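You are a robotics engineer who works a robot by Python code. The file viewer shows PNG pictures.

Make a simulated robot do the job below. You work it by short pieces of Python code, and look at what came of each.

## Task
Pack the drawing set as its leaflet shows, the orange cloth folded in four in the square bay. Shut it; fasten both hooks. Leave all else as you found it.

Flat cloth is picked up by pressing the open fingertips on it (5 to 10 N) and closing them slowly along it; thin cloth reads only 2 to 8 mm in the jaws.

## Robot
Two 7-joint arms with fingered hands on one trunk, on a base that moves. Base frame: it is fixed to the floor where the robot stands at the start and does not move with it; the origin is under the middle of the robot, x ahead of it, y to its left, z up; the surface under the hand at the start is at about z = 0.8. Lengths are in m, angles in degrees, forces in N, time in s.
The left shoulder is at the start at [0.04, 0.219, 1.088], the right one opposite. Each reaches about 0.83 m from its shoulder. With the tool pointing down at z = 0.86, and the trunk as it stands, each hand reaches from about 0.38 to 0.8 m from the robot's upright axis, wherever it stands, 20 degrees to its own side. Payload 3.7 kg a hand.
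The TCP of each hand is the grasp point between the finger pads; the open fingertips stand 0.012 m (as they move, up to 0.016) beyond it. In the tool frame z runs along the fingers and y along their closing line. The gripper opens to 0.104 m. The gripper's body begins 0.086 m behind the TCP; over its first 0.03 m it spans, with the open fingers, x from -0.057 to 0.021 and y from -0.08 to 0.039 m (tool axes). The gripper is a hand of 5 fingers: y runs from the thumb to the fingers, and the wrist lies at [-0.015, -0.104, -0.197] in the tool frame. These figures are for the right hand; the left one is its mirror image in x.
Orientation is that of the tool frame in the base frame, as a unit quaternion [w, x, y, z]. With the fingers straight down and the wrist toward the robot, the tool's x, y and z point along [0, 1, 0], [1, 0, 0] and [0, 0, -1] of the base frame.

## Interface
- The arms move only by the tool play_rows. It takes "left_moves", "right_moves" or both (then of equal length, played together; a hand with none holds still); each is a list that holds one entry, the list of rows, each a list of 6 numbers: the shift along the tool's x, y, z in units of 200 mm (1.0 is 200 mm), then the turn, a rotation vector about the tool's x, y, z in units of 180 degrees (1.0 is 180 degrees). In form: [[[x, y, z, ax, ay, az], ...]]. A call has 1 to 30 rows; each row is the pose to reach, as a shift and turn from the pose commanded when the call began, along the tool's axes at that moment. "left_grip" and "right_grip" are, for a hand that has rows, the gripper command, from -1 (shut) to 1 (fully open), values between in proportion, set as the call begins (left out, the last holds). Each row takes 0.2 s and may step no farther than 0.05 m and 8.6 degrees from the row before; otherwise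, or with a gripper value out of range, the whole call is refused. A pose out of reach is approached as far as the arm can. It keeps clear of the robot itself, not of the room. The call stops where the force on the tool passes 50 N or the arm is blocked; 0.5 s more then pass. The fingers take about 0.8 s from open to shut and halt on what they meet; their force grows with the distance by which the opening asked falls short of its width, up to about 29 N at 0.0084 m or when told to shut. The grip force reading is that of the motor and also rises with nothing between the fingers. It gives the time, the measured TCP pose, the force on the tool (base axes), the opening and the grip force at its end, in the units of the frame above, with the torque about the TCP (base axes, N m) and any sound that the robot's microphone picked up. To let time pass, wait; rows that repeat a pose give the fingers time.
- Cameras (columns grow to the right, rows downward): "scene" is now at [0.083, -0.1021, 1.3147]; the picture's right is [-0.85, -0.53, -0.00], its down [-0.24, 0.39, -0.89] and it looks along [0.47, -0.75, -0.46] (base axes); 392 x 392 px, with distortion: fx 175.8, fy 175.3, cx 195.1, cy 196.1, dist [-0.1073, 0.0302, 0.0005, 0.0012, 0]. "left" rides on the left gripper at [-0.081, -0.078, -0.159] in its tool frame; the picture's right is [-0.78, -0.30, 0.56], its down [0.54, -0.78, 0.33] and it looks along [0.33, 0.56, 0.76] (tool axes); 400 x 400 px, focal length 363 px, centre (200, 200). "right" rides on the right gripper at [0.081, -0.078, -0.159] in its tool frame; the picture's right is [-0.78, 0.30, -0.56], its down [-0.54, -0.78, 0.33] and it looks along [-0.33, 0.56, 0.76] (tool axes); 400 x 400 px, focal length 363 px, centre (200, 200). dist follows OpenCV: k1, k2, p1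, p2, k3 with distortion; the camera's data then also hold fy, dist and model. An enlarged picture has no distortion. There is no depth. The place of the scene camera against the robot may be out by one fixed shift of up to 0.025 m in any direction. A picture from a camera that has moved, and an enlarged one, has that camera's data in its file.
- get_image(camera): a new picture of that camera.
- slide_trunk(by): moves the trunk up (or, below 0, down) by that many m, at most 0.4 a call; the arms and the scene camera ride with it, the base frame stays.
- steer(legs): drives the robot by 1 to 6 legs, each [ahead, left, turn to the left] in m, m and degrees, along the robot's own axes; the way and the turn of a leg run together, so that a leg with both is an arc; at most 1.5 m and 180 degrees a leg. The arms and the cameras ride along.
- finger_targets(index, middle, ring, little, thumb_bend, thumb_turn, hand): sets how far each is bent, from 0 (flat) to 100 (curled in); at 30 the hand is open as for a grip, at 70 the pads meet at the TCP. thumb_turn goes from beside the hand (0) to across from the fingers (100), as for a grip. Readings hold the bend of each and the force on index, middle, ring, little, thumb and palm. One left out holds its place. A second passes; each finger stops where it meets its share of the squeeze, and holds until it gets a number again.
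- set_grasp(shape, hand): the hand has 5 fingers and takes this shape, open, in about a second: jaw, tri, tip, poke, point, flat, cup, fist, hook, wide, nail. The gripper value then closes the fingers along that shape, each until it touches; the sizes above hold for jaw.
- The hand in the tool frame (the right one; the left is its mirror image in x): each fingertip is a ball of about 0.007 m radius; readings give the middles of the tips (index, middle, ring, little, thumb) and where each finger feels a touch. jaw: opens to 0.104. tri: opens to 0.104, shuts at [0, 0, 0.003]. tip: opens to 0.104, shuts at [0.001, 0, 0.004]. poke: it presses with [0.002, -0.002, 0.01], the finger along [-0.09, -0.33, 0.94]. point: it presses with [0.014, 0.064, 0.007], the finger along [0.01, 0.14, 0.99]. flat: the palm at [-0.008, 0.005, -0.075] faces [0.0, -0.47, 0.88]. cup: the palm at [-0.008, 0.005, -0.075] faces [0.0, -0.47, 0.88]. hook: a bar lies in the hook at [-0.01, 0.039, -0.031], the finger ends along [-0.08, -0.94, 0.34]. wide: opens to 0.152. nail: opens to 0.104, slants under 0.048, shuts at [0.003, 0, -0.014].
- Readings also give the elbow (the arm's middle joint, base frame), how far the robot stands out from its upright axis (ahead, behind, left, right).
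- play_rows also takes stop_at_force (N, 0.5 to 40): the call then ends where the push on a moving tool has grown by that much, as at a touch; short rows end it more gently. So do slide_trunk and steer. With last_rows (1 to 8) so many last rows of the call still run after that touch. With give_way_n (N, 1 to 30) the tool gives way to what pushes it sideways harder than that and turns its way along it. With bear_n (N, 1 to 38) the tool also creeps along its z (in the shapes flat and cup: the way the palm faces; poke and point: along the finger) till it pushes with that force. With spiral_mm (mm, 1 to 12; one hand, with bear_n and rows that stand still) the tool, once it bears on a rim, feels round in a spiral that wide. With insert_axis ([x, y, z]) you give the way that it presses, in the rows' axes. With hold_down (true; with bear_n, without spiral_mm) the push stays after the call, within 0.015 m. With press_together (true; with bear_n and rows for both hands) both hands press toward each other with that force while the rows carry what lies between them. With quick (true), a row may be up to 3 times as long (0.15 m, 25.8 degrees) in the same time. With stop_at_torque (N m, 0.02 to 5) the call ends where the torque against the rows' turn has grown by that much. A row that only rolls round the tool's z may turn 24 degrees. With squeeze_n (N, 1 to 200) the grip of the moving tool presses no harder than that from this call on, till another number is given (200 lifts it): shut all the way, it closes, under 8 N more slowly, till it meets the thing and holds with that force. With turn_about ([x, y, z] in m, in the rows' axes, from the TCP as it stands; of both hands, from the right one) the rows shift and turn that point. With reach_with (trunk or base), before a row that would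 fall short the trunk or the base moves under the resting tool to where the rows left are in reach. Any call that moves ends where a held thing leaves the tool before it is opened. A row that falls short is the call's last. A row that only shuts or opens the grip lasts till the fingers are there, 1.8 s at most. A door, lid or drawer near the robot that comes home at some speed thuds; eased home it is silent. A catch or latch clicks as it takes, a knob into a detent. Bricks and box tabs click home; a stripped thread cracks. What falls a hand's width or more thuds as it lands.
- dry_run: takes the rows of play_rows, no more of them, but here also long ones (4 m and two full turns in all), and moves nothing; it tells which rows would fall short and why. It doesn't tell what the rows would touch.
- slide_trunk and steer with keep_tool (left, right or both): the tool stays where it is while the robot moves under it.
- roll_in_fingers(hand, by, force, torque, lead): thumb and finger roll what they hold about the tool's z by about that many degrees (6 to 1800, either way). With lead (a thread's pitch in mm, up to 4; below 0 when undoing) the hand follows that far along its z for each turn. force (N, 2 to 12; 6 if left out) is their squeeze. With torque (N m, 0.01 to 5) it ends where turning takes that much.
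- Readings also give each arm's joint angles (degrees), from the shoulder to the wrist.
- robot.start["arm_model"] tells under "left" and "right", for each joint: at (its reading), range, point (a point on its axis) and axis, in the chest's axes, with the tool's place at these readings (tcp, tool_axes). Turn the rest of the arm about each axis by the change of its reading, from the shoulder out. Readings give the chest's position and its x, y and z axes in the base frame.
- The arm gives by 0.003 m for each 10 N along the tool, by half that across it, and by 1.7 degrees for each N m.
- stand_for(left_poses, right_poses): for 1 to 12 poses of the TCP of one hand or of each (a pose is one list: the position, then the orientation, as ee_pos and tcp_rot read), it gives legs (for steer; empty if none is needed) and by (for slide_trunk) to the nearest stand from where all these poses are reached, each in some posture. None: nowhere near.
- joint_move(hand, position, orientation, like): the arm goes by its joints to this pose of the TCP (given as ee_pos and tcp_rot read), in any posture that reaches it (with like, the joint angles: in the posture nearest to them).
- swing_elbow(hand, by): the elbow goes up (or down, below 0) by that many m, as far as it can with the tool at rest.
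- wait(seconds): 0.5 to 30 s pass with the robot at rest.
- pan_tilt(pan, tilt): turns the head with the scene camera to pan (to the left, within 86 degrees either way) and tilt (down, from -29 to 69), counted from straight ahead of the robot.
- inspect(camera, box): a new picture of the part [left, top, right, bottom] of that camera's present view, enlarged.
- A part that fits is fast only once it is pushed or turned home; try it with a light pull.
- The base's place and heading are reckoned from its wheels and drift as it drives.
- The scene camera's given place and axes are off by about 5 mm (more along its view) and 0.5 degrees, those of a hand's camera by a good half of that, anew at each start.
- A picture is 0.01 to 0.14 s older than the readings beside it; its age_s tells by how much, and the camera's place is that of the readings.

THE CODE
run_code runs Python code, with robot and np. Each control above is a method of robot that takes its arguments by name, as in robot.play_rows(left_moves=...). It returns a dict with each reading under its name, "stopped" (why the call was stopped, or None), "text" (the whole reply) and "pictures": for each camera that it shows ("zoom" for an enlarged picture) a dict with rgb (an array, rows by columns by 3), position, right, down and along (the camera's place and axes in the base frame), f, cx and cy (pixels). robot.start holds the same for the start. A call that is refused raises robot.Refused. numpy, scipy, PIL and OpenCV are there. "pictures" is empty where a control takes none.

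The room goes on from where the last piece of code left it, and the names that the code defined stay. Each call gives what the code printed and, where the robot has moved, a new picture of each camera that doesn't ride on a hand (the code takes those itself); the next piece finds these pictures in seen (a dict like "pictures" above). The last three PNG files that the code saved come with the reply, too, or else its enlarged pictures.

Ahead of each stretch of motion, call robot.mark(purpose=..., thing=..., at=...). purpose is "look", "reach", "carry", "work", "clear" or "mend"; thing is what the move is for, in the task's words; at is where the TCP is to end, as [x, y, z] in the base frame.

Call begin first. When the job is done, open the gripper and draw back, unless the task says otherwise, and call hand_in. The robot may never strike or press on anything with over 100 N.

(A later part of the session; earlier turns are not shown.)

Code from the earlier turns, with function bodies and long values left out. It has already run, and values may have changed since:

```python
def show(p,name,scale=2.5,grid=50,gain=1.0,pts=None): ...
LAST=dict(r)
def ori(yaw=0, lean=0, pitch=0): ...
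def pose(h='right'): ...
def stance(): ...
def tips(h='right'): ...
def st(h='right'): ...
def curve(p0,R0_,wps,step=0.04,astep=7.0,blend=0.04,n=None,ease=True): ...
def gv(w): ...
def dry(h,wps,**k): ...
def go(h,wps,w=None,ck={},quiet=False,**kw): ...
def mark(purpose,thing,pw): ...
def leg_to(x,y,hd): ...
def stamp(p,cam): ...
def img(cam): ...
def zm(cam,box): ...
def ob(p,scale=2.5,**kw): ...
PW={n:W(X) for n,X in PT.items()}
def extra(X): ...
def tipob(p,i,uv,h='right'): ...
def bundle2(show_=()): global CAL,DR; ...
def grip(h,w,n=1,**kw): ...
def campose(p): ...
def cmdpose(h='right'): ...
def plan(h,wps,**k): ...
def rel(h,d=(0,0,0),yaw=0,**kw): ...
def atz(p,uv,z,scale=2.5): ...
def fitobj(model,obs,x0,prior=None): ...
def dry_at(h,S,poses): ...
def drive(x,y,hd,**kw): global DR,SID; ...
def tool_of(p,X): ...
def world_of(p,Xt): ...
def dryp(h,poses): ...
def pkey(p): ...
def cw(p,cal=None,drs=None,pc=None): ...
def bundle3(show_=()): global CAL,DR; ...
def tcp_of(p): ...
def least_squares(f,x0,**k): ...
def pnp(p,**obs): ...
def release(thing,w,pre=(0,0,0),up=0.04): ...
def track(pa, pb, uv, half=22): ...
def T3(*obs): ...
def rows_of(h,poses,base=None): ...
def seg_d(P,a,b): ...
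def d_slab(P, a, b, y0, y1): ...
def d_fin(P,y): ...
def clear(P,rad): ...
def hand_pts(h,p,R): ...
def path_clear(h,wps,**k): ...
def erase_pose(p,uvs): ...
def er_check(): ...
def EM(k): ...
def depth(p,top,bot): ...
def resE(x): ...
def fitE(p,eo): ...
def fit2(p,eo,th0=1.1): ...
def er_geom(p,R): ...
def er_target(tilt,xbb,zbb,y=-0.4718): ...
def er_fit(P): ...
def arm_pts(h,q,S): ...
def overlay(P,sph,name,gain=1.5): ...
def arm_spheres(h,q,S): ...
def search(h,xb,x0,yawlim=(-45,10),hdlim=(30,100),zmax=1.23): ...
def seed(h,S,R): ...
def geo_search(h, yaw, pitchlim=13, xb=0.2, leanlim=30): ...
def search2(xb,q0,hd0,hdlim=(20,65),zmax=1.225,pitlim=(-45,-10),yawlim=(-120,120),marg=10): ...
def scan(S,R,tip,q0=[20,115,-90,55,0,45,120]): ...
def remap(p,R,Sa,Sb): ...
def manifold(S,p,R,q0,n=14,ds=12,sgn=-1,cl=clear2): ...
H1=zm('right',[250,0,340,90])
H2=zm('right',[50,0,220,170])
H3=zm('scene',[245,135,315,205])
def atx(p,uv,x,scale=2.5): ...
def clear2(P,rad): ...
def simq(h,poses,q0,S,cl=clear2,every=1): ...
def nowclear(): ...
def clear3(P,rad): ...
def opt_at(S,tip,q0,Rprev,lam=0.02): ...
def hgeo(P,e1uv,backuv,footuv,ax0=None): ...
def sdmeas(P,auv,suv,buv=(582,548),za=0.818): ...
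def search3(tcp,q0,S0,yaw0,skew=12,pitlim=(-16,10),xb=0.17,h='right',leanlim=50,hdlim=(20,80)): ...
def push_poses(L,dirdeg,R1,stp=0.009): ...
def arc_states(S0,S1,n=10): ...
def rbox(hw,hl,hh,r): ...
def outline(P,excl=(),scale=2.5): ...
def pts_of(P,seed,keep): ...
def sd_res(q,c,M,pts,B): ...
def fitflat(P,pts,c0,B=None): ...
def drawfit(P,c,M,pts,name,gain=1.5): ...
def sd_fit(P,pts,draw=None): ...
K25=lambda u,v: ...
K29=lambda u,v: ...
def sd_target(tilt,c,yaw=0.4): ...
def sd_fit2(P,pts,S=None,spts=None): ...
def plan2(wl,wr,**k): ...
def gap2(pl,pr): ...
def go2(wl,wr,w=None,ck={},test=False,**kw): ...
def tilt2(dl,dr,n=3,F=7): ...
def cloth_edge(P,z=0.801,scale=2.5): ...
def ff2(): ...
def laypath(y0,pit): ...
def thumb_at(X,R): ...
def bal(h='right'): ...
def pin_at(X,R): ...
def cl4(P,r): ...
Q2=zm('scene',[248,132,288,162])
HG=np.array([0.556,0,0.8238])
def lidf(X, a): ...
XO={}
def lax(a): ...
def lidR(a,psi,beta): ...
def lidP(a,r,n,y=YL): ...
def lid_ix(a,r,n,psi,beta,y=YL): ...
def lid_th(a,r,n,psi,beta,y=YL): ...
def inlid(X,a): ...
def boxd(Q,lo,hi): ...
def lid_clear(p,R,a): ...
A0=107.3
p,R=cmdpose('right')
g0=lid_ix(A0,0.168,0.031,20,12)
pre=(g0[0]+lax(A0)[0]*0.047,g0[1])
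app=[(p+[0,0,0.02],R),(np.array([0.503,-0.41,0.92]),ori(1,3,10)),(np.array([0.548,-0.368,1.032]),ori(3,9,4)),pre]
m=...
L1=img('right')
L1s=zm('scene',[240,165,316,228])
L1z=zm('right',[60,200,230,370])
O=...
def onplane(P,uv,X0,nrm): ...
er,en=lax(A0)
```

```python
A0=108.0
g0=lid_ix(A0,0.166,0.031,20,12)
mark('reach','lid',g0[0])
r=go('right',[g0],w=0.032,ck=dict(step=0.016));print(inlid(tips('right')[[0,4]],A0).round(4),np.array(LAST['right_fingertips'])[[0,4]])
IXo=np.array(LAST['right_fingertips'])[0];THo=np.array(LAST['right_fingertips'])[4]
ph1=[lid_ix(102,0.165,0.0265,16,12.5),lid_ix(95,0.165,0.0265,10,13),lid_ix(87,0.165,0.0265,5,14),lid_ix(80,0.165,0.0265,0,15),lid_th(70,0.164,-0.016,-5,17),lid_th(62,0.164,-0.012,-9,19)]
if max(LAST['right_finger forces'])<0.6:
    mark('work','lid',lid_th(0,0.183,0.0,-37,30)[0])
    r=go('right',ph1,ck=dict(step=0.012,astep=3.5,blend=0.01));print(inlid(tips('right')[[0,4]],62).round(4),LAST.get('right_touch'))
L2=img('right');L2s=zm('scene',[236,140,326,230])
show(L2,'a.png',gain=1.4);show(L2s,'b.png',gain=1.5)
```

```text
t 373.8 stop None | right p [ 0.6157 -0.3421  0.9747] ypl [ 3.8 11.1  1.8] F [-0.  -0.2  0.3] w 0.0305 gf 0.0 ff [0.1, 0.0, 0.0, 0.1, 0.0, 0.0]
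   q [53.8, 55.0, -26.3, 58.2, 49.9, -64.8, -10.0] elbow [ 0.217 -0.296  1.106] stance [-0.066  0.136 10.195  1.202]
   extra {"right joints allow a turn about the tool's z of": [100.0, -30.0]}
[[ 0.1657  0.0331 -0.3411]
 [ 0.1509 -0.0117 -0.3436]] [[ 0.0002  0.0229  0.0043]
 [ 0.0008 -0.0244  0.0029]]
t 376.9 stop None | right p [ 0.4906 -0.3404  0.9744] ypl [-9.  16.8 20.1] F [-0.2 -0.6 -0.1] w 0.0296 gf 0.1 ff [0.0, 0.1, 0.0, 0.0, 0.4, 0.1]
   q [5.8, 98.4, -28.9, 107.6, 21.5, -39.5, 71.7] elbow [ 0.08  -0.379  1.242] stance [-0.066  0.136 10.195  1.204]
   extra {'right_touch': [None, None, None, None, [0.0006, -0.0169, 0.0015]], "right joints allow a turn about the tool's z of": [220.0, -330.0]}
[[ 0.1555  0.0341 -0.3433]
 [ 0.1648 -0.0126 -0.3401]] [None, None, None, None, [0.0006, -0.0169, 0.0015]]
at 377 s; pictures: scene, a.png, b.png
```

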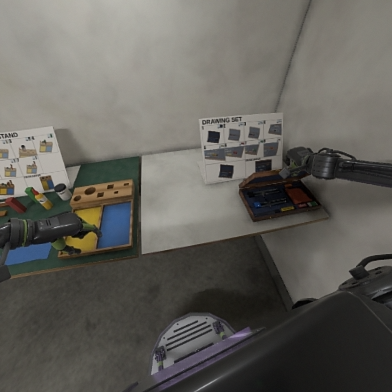

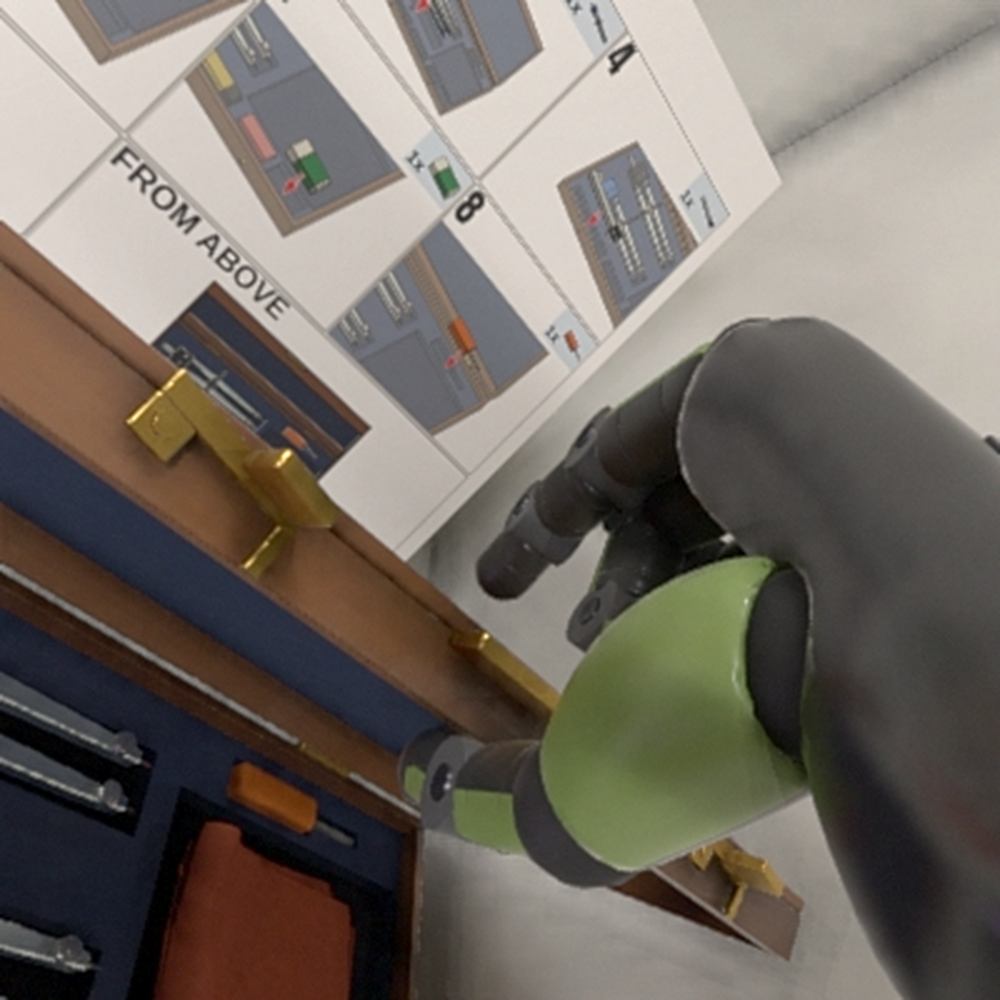

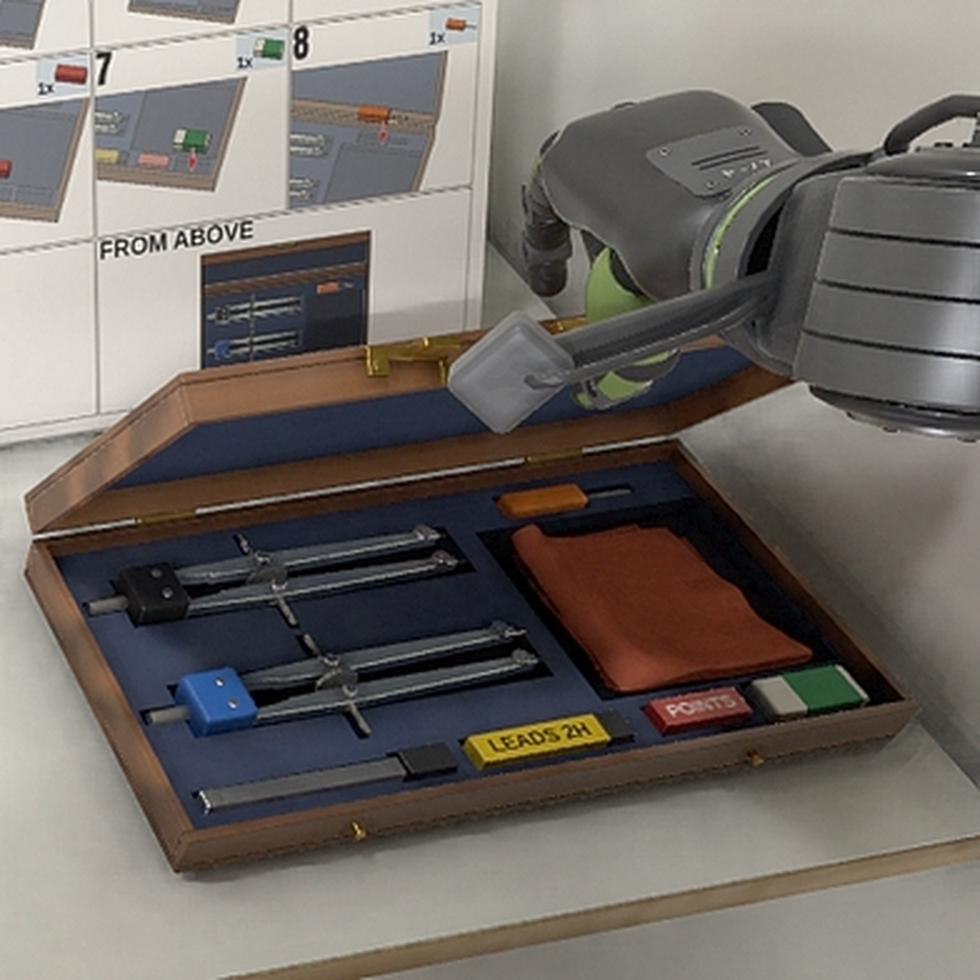

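```python
p,R=pose('right');tp=p+R@np.array(LAST['right_touch'][4]);print('touch',tp,np.hypot(*(tp-HG)[[0,2]]))
ph2=[lid_th(a,0.164,-0.008,psi,b) for a,psi,b in [(55,-12,20),(45,-16,22),(35,-21,24),(27,-24,26),(20,-27,27),(14,-29,29),(9.5,-31,30)]]
if dry('right',ph2,step=0.016,astep=4,blend=0.01):
    r=go('right',ph2,ck=dict(step=0.016,astep=4,blend=0.01));print(inlid(tips('right')[[0,4]],9.5).round(4),tips('right')[4],LAST.get('right_touch'))
    p,R=pose('right')
    if LAST.get('right_touch') and LAST['right_touch'][4]: tp=p+R@np.array(LAST['right_touch'][4]);print('touch',tp,np.hypot(*(tp-HG)[[0,2]]))
L2=img('right');L2s=zm('scene',[236,165,326,235]);L2z=zm('right',[60,200,240,380])
show(L2,'a.png',gain=1.4);show(L2s,'b.png',gain=1.5);show(L2z,'c.png',gain=1.5)
```

```text
touch [ 0.4752 -0.3395  0.9673] 0.16471566072106264
11 rows: every row is in reach
t 379.6 stop None | right p [ 0.4048 -0.3472  0.8639] ypl [-29.3   4.7  50.7] F [ 0.   0.  -0.6] w 0.0303 gf 0.1 ff [0.0, 0.1, 0.0, 0.0, 1.1, 0.1]
   q [4.1, 81.6, -62.3, 107.2, -43.2, -81.4, 135.1] elbow [ 0.078 -0.373  1.143] stance [-0.066  0.136 10.195  1.204]
   extra {'right_touch': [None, None, None, None, [-0.0001, -0.0199, -0.0056]], "right joints allow a turn about the tool's z of": [310.0, -170.0]}
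[[ 0.1419  0.031  -0.3552]
 [ 0.1644 -0.0074 -0.342 ]] [ 0.3926 -0.342   0.8436] [None, None, None, None, [-0.0001, -0.0199, -0.0056]]
touch [ 0.3895 -0.3398  0.8521] 0.16883749941876786
at 380 s; pictures: scene, a.png, b.png, c.png
```

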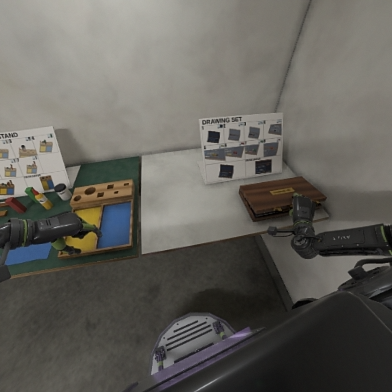

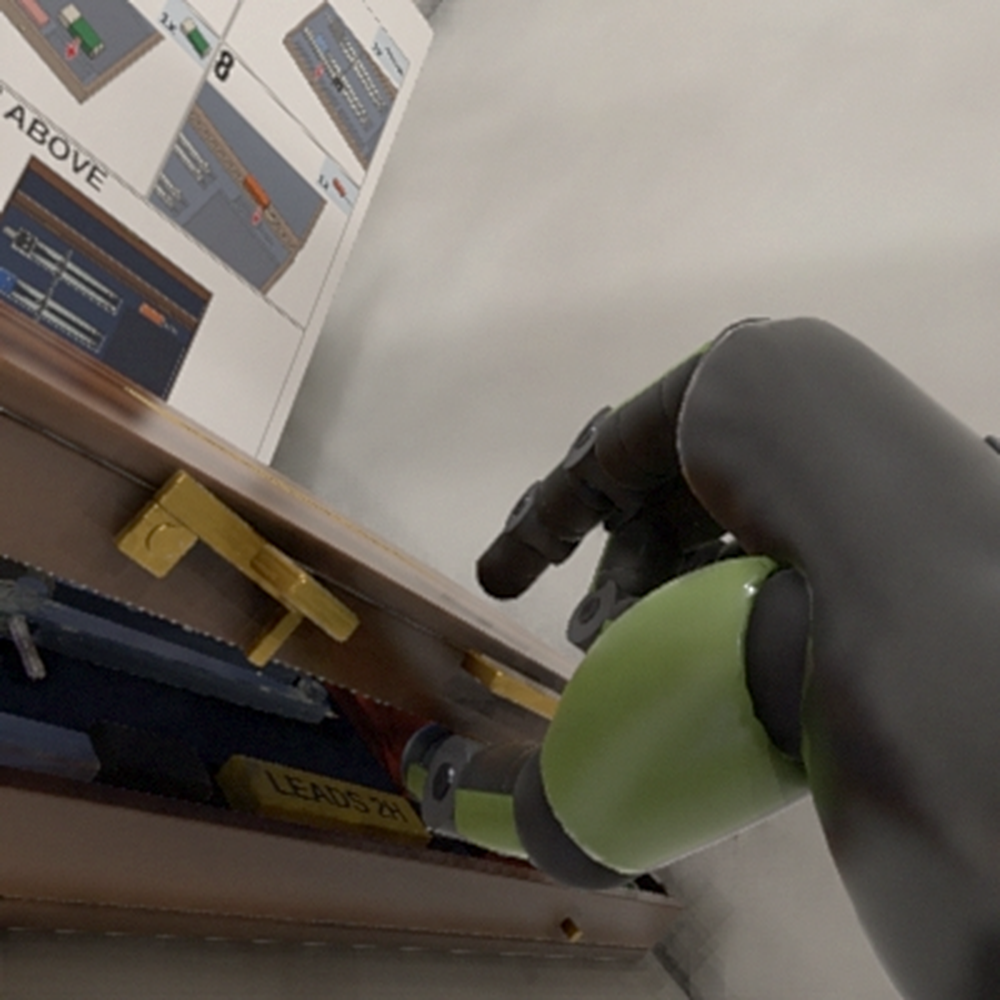

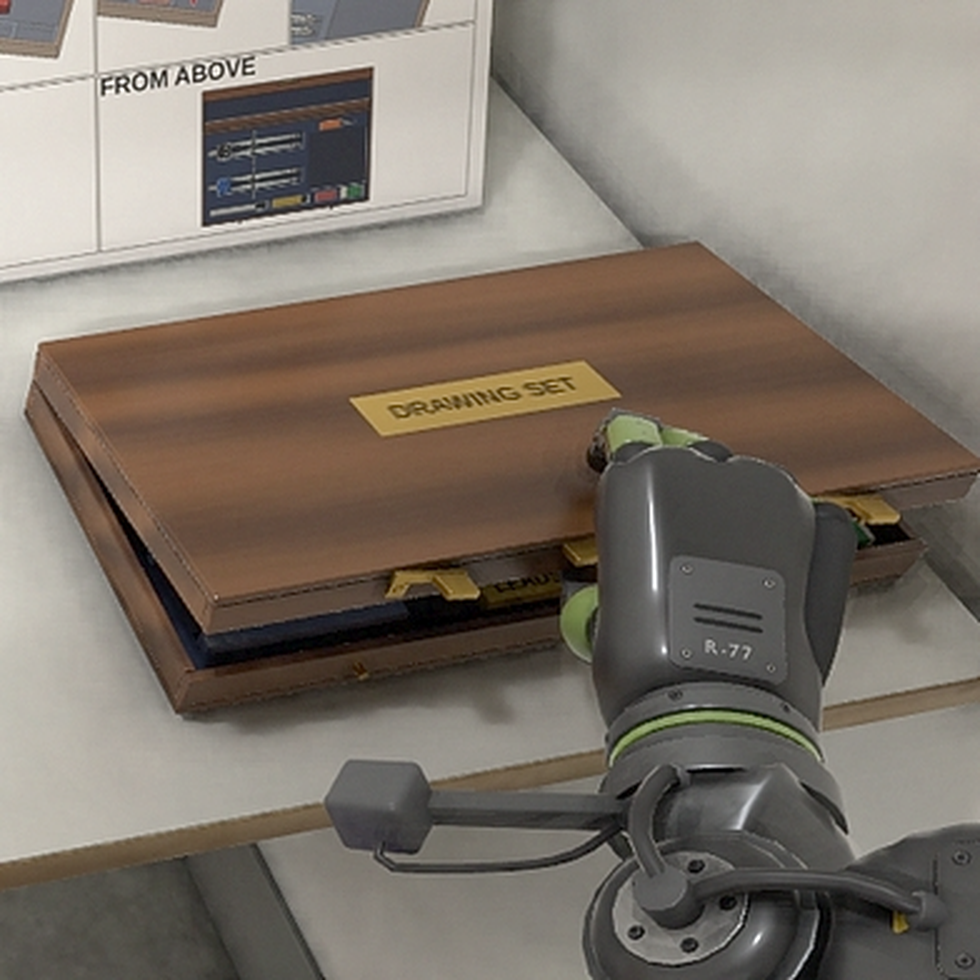

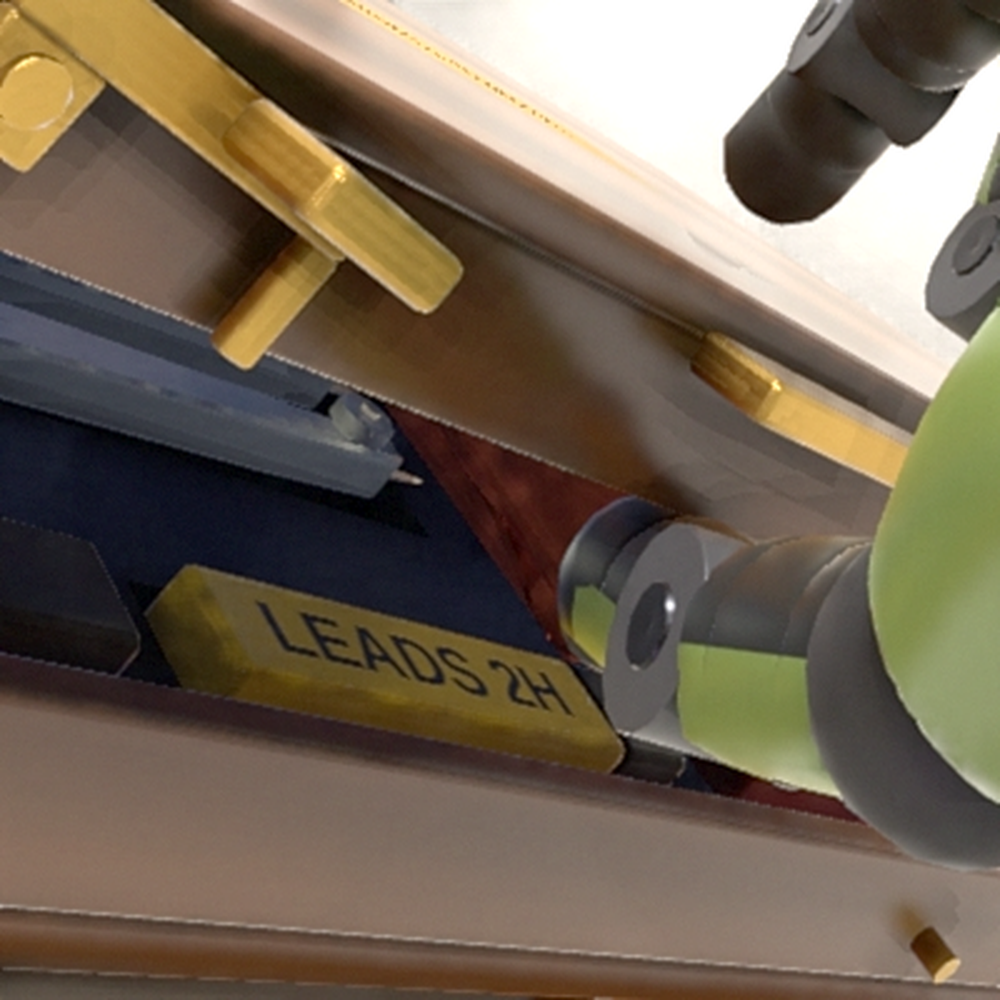

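```python
THo=np.array(LAST['right_fingertips'])[4]
def thW(X,R): return (np.array(X,float)-R@THo,R)
Rf=lidR(0,-38,30)
ph3=[thW([0.3905,-0.341,0.8355],lidR(6,-33,30)),thW([0.383,-0.341,0.8345],lidR(4,-35,30)),thW([0.3775,-0.341,0.8335],Rf),thW([0.3768,-0.341,0.829],Rf),thW([0.3765,-0.341,0.8225],Rf)]
if dry('right',ph3,step=0.003,astep=2,blend=0.002):
    r=go('right',ph3,ck=dict(step=0.003,astep=2,blend=0.002),stop_at_force=6);print(tips('right')[4],LAST.get('right_touch'));print([l for l in r['text'].split('\n') if 'sound' in l or 'hear' in l])
L2=img('right');L2s=zm('scene',[236,165,326,235]);L2z=zm('right',[0,130,240,370])
show(L2,'a.png',gain=1.4);show(L2s,'b.png',gain=1.5);show(L2z,'c.png',gain=1.5)
```

```text
13 rows: every row is in reach
t 382.5 stop None | right p [ 0.3881 -0.3481  0.8426] ypl [-29.8   0.1  51.9] F [-0.8 -0.6  0. ] w 0.0283 gf 0.0 ff [0.0, 0.0, 0.0, 0.0, 0.0, 0.1]
   q [1.1, 78.6, -63.5, 103.8, -47.0, -84.3, 143.0] elbow [ 0.076 -0.373  1.125] stance [-0.066  0.136 10.195  1.204]
   extra {"right joints allow a turn about the tool's z of": [310.0, -240.0]}
[ 0.3771 -0.3416  0.822 ] None
[]
at 383 s; pictures: scene, a.png, b.png, c.png
```

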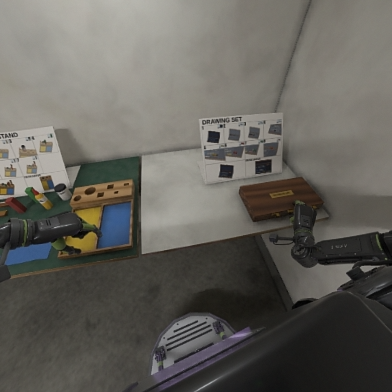

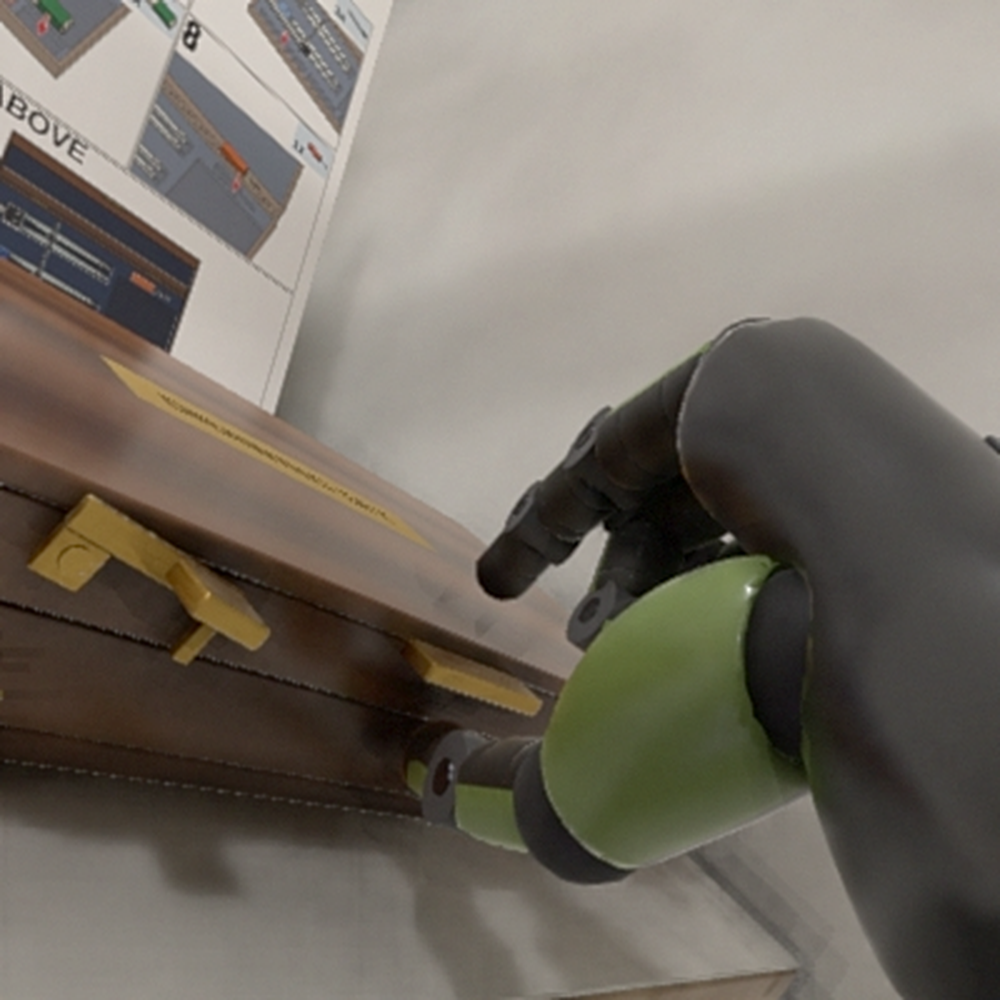

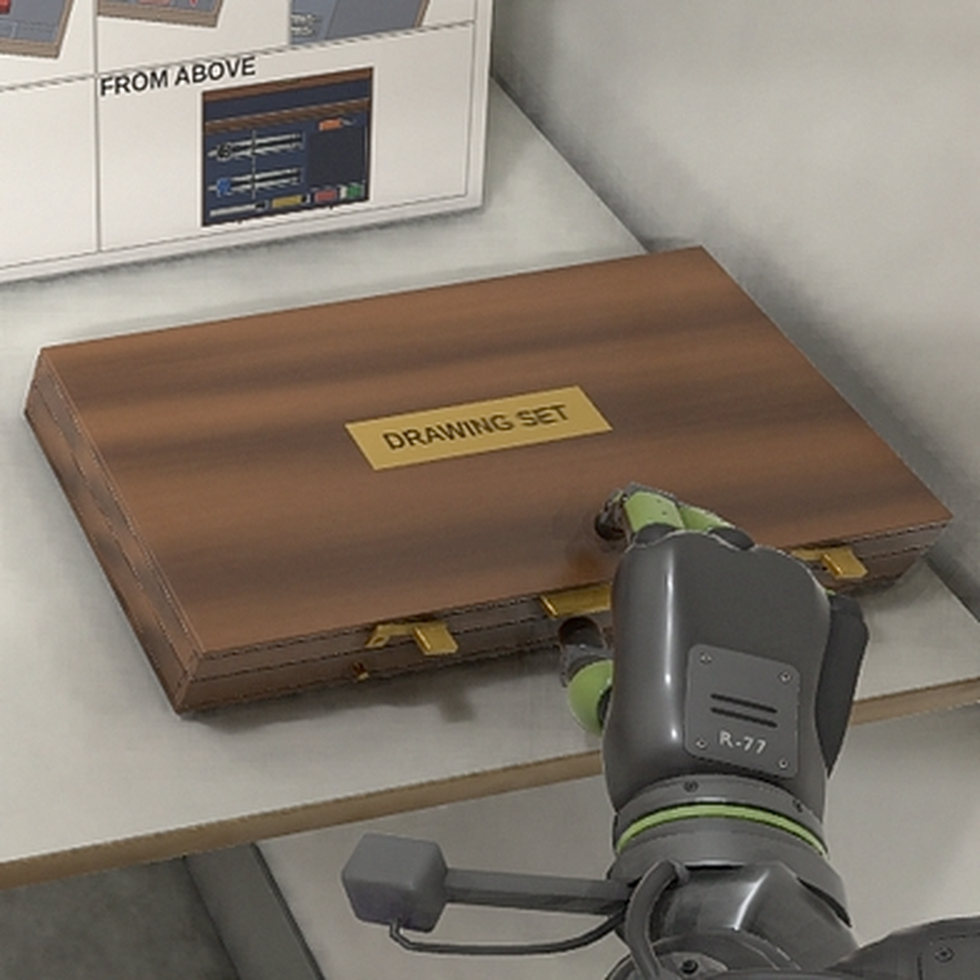

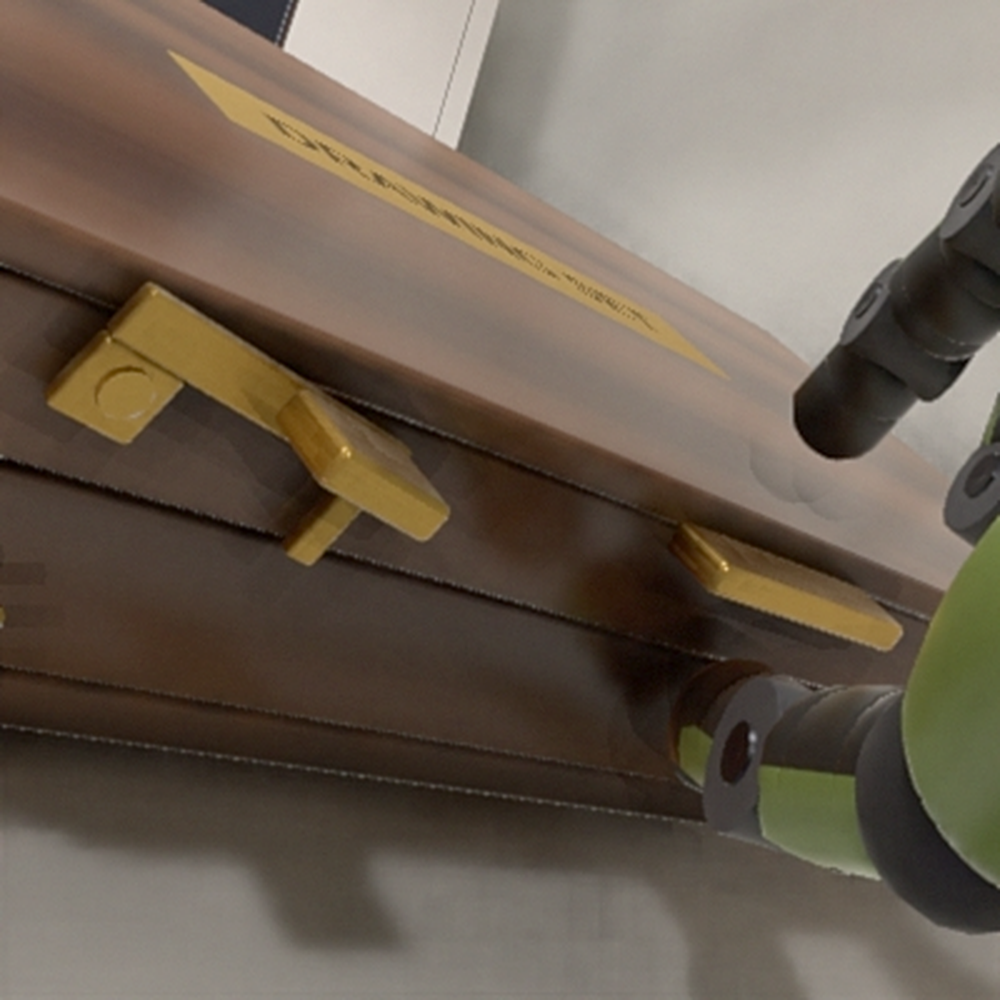

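```python
K1s=zm('scene',[262,200,286,224]);show(K1s,'a.png',gain=1.6)
K2s=zm('scene',[298,193,322,217]);show(K2s,'b.png',gain=1.6)
ex=np.array([1.0,0,0])
for x in (0.381,0.383):
  for n,uv in dict(piv=(125,393),blk_bl=(48,400),blk_br=(125,442),sh_tl=(152,283),sh_bl=(107,333),tab_rootT=(305,390),tab_rootB=(277,422),claw_a=(283,546),claw_b=(310,565),claw_root=(358,512)).items(): print(x,n,onplane(L2z,uv,np.array([x,0,0]),ex).round(4))
for x in (0.369,0.372):
  for n,uv in dict(tab_tl=(345,450),tab_bl=(320,485),tab_tr=(447,510),tab_br=(425,541)).items(): print(x,n,onplane(L2z,uv,np.array([x,0,0]),ex).round(4))
for n,uv in dict(seam1=(100,482),seam2=(600,622),bot1=(0,728),bot2=(700,820)).items(): print(n,onplane(L2z,uv,np.array([0.3865,0,0]),ex).round(4))
```

```text
0.381 piv [ 0.381  -0.2524  0.8342]
0.381 blk_bl [ 0.381  -0.2475  0.8317]
0.381 blk_br [ 0.381  -0.2548  0.8303]
0.381 sh_tl [ 0.381  -0.249   0.8433]
0.381 sh_bl [ 0.381  -0.2483  0.8383]
0.381 tab_rootT [ 0.381  -0.2661  0.8396]
0.381 tab_rootB [ 0.381  -0.2656  0.8361]
0.381 claw_a [ 0.381  -0.2736  0.8253]
0.381 claw_b [ 0.381  -0.2774  0.8242]
0.381 claw_root [ 0.381  -0.2784  0.8305]
0.383 piv [ 0.383  -0.2536  0.8334]
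0.383 blk_bl [ 0.383  -0.2485  0.8309]
0.383 blk_br [ 0.383  -0.2561  0.8294]
0.383 sh_tl [ 0.383  -0.2502  0.8427]
0.383 sh_bl [ 0.383  -0.2494  0.8376]
0.383 tab_rootT [ 0.383  -0.2675  0.8389]
0.383 tab_rootB [ 0.383  -0.267   0.8353]
0.383 claw_a [ 0.383  -0.2752  0.8243]
0.383 claw_b [ 0.383  -0.279   0.8232]
0.383 claw_root [ 0.383  -0.2801  0.8296]
0.369 tab_tl [ 0.369  -0.2639  0.8403]
0.369 tab_bl [ 0.369  -0.2638  0.8369]
0.369 tab_tr [ 0.369  -0.2764  0.8382]
0.369 tab_br [ 0.369  -0.2763  0.8349]
0.372 tab_tl [ 0.372  -0.2662  0.8392]
0.372 tab_bl [ 0.372  -0.2661  0.8356]
0.372 tab_tr [ 0.372  -0.2791  0.837 ]
0.372 tab_br [ 0.372  -0.2791  0.8336]
seam1 [ 0.3865 -0.2584  0.8239]
seam2 [ 0.3865 -0.3218  0.824 ]
bot1 [ 0.3865 -0.264   0.7991]
bot2 [ 0.3865 -0.3632  0.8   ]
at 383 s; pictures: a.png, b.png
```

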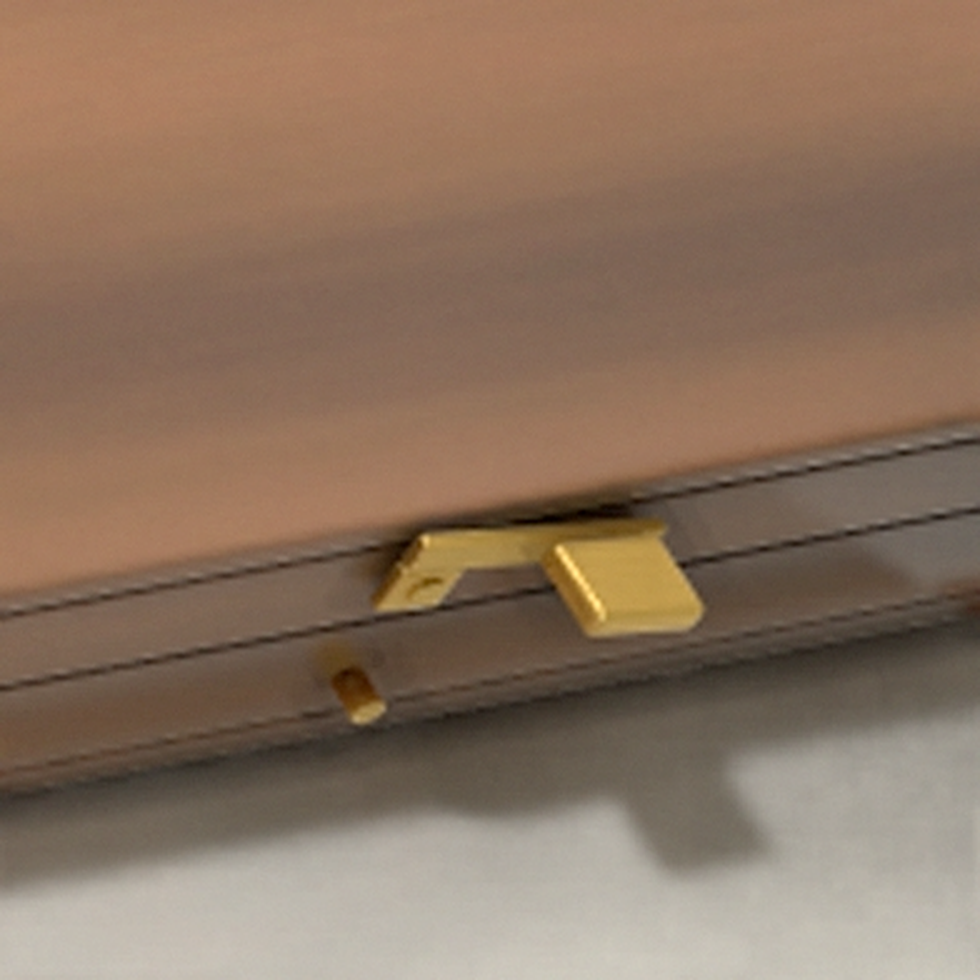

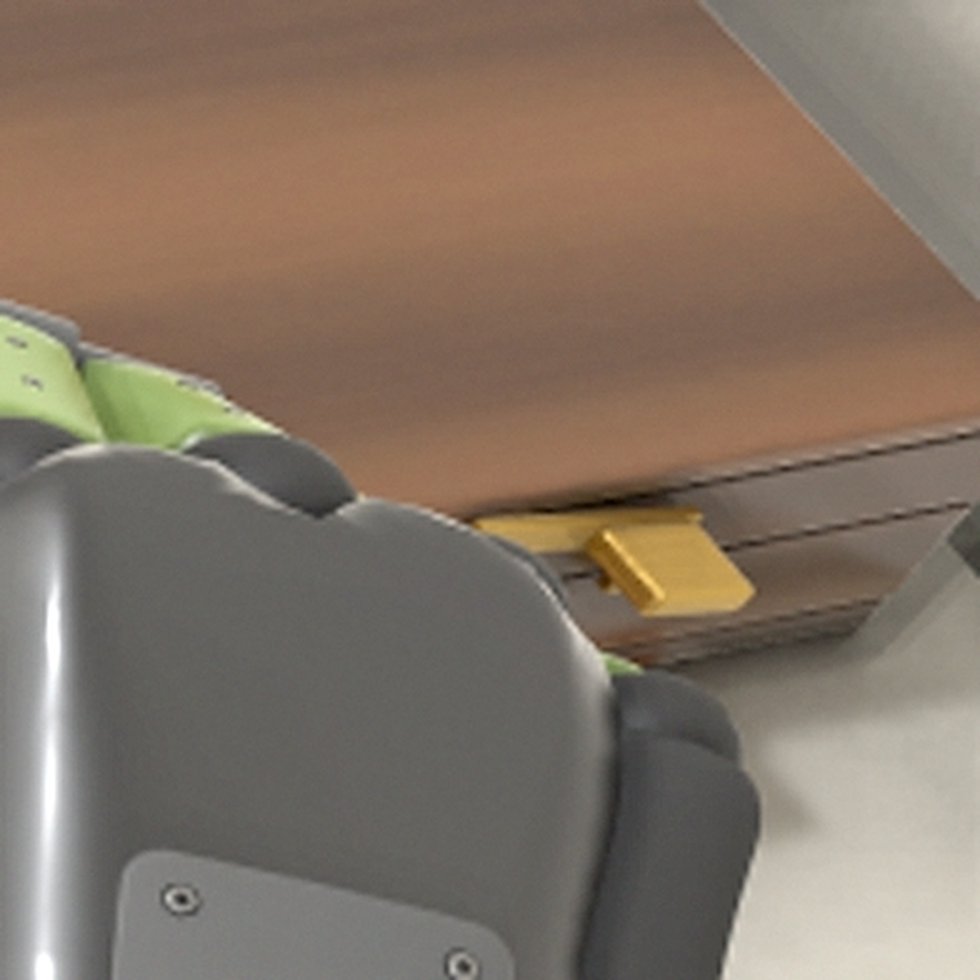

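```python
PV1=np.array([0.3755,-0.2533,0.8336]);PV2=np.array([0.3755,-0.4337,0.8338])
def hk(PV,th,n=0.0165,u=0.019):
    t=np.radians(th);return PV+np.array([0,-u*np.cos(t)-n*np.sin(t),-u*np.sin(t)+n*np.cos(t)])
Rh=ori(-27,0,47);THo=np.array([0.0004,-0.0318,0.003])
p,R=cmdpose('right')
hov=hk(PV1,11,n=0.025)
wp=[(p+[-0.019,0.006,0.004],R),thW([0.357,-0.30,0.85],Rh),thW(hov,Rh)]
for pp,RR in curve(p,R,wp,step=0.014,blend=0.008): print((pp+RR@THo).round(3),(pp+RR@np.array([0,0.03,0.004])).round(3),lid_clear(pp,RR,0))
for PV in (PV1,PV2):
  for th in (11,50,92): print(th,hk(PV,th).round(4),lid_clear(*thW(hk(PV,th),Rh),0))
allp=wp+[thW(hk(PV1,th),Rh) for th in (11,50,92)]+[thW([0.35,-0.30,0.83],Rh),thW(hk(PV2,11,n=0.025),Rh)]+[thW(hk(PV2,th),Rh) for th in (11,50,92)]
print(robot.dry_run(right_moves=[rows_of('right',allp)])['text'][:400])
```

```text
[ 0.367 -0.337  0.818] [ 0.4   -0.357  0.866] {'lid': (0.042, 8), 'lip': (0.031, 6), 'h2': (0.078, 9), 'h1': (0.039, 6), 'table': (0.017, 6), 'wall': (0.155, 10)}
[ 0.356 -0.333  0.821] [ 0.39  -0.352  0.869] {'lid': (0.05, 8), 'lip': (0.042, 6), 'h2': (0.086, 9), 'h1': (0.045, 6), 'table': (0.024, 6), 'wall': (0.159, 10)}
[ 0.355 -0.325  0.828] [ 0.389 -0.344  0.875] {'lid': (0.055, 6), 'lip': (0.046, 6), 'h2': (0.095, 9), 'h1': (0.043, 6), 'table': (0.032, 6), 'wall': (0.166, 10)}
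[ 0.355 -0.315  0.836] [ 0.391 -0.335  0.882] {'lid': (0.054, 6), 'lip': (0.049, 6), 'h2': (0.106, 9), 'h1': (0.04, 6), 'table': (0.04, 6), 'wall': (0.174, 10)}
[ 0.356 -0.306  0.844] [ 0.394 -0.326  0.89 ] {'lid': (0.055, 6), 'lip': (0.055, 6), 'h2': (0.116, 9), 'h1': (0.04, 6), 'table': (0.049, 6), 'wall': (0.182, 10)}
[ 0.36  -0.297  0.85 ] [ 0.398 -0.317  0.895] {'lid': (0.054, 6), 'lip': (0.06, 6), 'h2': (0.125, 10), 'h1': (0.039, 6), 'table': (0.054, 6), 'wall': (0.19, 10)}
[ 0.367 -0.287  0.852] [ 0.405 -0.307  0.897] {'lid': (0.048, 6), 'lip': (0.062, 6), 'h2': (0.131, 10), 'h1': (0.034, 6), 'table': (0.055, 6), 'wall': (0.199, 10)}
[ 0.373 -0.28   0.854] [ 0.411 -0.3    0.898] {'lid': (0.044, 6), 'lip': (0.065, 6), 'h2': (0.136, 10), 'h1': (0.03, 6), 'table': (0.056, 6), 'wall': (0.207, 10)}
[ 0.376 -0.277  0.855] [ 0.414 -0.297  0.899] {'lid': (0.042, 6), 'lip': (0.067, 6), 'h2': (0.139, 10), 'h1': (0.029, 6), 'table': (0.056, 6), 'wall': (0.21, 10)}
11 [ 0.3755 -0.2751  0.8462] {'lid': (0.038, 6), 'lip': (0.065, 6), 'h2': (0.135, 10), 'h1': (0.024, 6), 'table': (0.048, 6), 'wall': (0.212, 10)}
50 [ 0.3755 -0.2782  0.8297] {'lid': (0.034, 6), 'lip': (0.058, 9), 'h2': (0.124, 10), 'h1': (0.018, 6), 'table': (0.031, 6), 'wall': (0.208, 10)}
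92 [ 0.3755 -0.2691  0.814 ] {'lid': (0.033, 8), 'lip': (0.048, 9), 'h2': (0.125, 10), 'h1': (0.018, 6), 'table': (0.016, 6), 'wall': (0.218, 10)}
11 [ 0.3755 -0.4555  0.8464] {'lid': (0.038, 6), 'lip': (0.072, 6), 'h2': (0.024, 6), 'h1': (0.107, 17), 'table': (0.048, 6), 'wall': (0.031, 10)}
50 [ 0.3755 -0.4586  0.8299] {'lid': (0.034, 6), 'lip': (0.071, 6), 'h2': (0.018, 6), 'h1': (0.098, 17), 'table': (0.032, 6), 'wall': (0.028, 10)}
92 [ 0.3755 -0.4495  0.8142] {'lid': (0.033, 8), 'lip': (0.063, 6), 'h2': (0.018, 6), 'h1': (0.088, 17), 'table': (0.016, 6), 'wall': (0.037, 10)}
every row is in reach
right fingertips at the last pose, as now bent (base frame): [[0.224, -0.583, 0.852], [0.179, -0.548, 0.868], [0.161, -0.553, 0.872], [0.149, -0.558, 0.875], [0.201, -0.559, 0.819]]
at 383 s; pictures: scene
```

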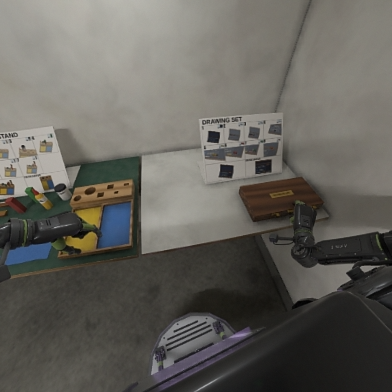

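```python
mark('reach','left hook',wp[-1][0])
r=go('right',wp,w=0.046,ck=dict(step=0.018,blend=0.008));THo=np.array(LAST['right_fingertips'])[4];print(tips('right')[[0,4]],THo)
K1r=zm('right',[90,230,240,380]);K1s=zm('scene',[262,198,290,226])
show(cw(K1r),'a.png',gain=1.5,pts=[tips('right')[4],[0.3825,PV1[1],PV1[2]],[0.3715,-0.266,0.8394],[0.3715,-0.279,0.8372],PW['pin1']]);show(K1s,'b.png',gain=1.6)
```

```text
t 384.8 stop None | right p [ 0.3942 -0.2849  0.8802] ypl [-27.1   0.   47. ] F [-0.5 -0.2  0.4] w 0.0409 gf 0.1 ff [0.0, 0.0, 0.0, 0.0, 0.0, 0.0]
   q [3.6, 81.6, -60.3, 118.5, -40.6, -84.6, 130.8] elbow [ 0.075 -0.375  1.141] stance [-0.066  0.136 10.195  1.204]
   extra {"right joints allow a turn about the tool's z of": [100.0, -170.0]}
[[ 0.4156 -0.2958  0.8995]
 [ 0.3777 -0.2765  0.8571]] [-0.0001 -0.0295  0.0022]
at 385 s; pictures: scene, a.png, b.png
```

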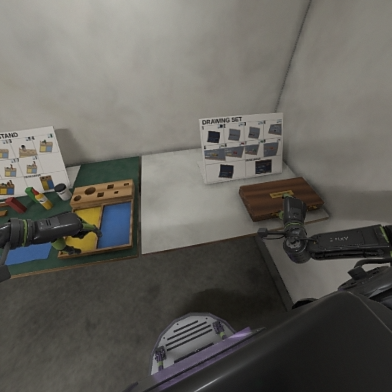

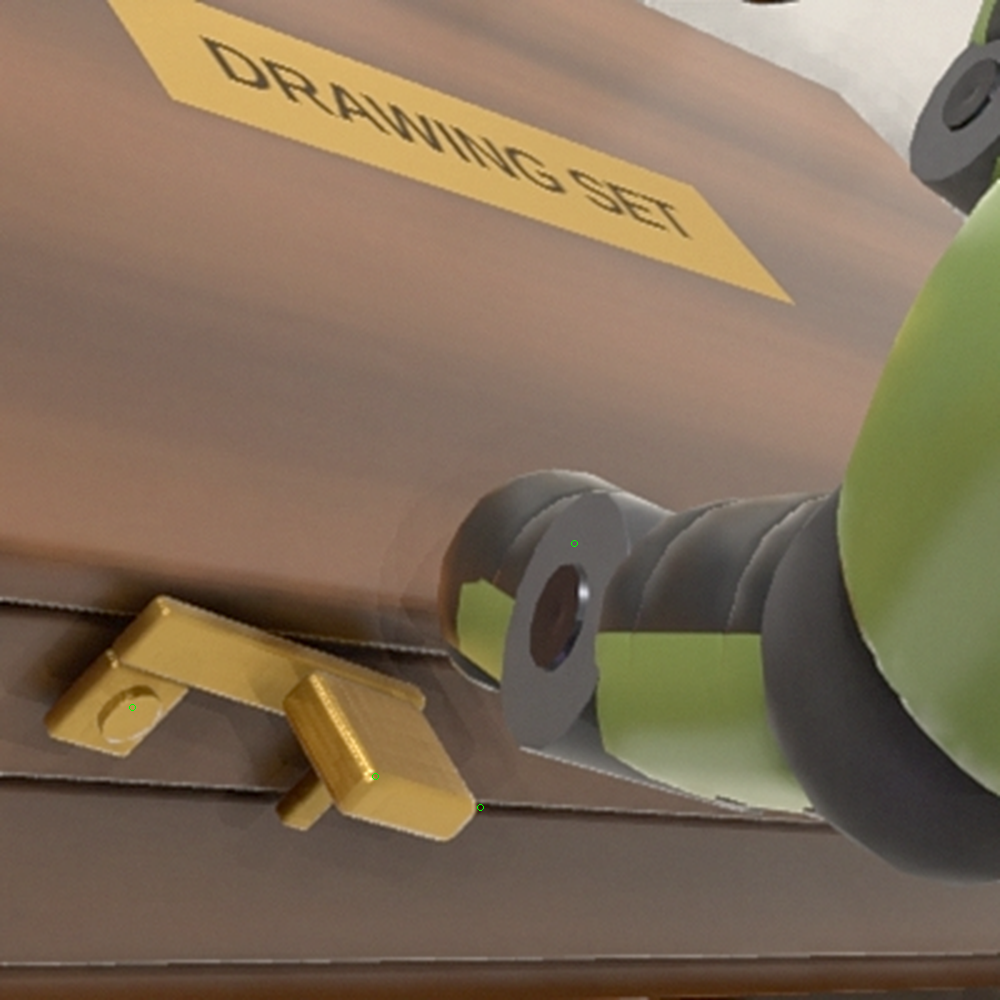

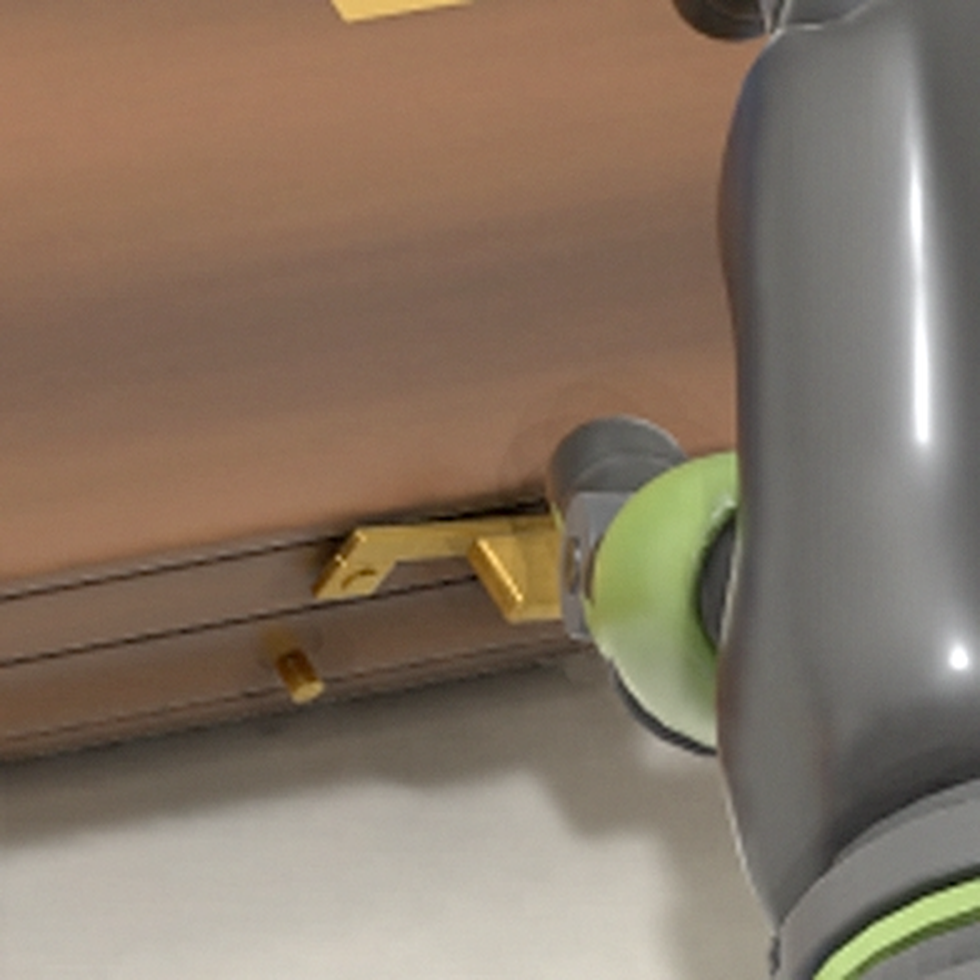

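```python
THo=np.array([0.0002,-0.030,0.0027])
arc=[thW(hk(PV1,th,n=0.0170),Rh) for th in (11,22,34,46,58,70,80,88)]
mark('work','left hook',arc[-1][0])
r=go('right',arc,ck=dict(step=0.0045,blend=0.001),stop_at_force=6);print(tips('right')[4],LAST.get('right_touch'));print([l for l in r['text'].split('\n') if 'sound' in l or 'hear' in l or 'click' in l])
K1r=zm('right',[90,220,240,370]);K1s=zm('scene',[262,198,290,226])
show(K1r,'a.png',gain=1.7);show(K1s,'b.png',gain=1.8)
```

```text
t 388.1 stop None | right p [ 0.3917 -0.2796  0.8389] ypl [-27.1   0.   47. ] F [-0.8 -1.3  0.2] w 0.0452 gf 0.0 ff [0.0, 0.1, 0.0, 0.0, 1.6, 0.0]
   q [2.7, 75.0, -61.3, 111.7, -44.7, -83.9, 131.8] elbow [ 0.079 -0.369  1.104] stance [-0.066  0.136 10.195  1.204]
   extra {'right_touch': [None, None, None, None, [0.0079, -0.0343, -0.0022]], "right joints allow a turn about the tool's z of": [300.0, -110.0]}
[ 0.3745 -0.2709  0.8135] [None, None, None, None, [0.0079, -0.0343, -0.0022]]
[]
at 388 s; pictures: scene, a.png, b.png
```

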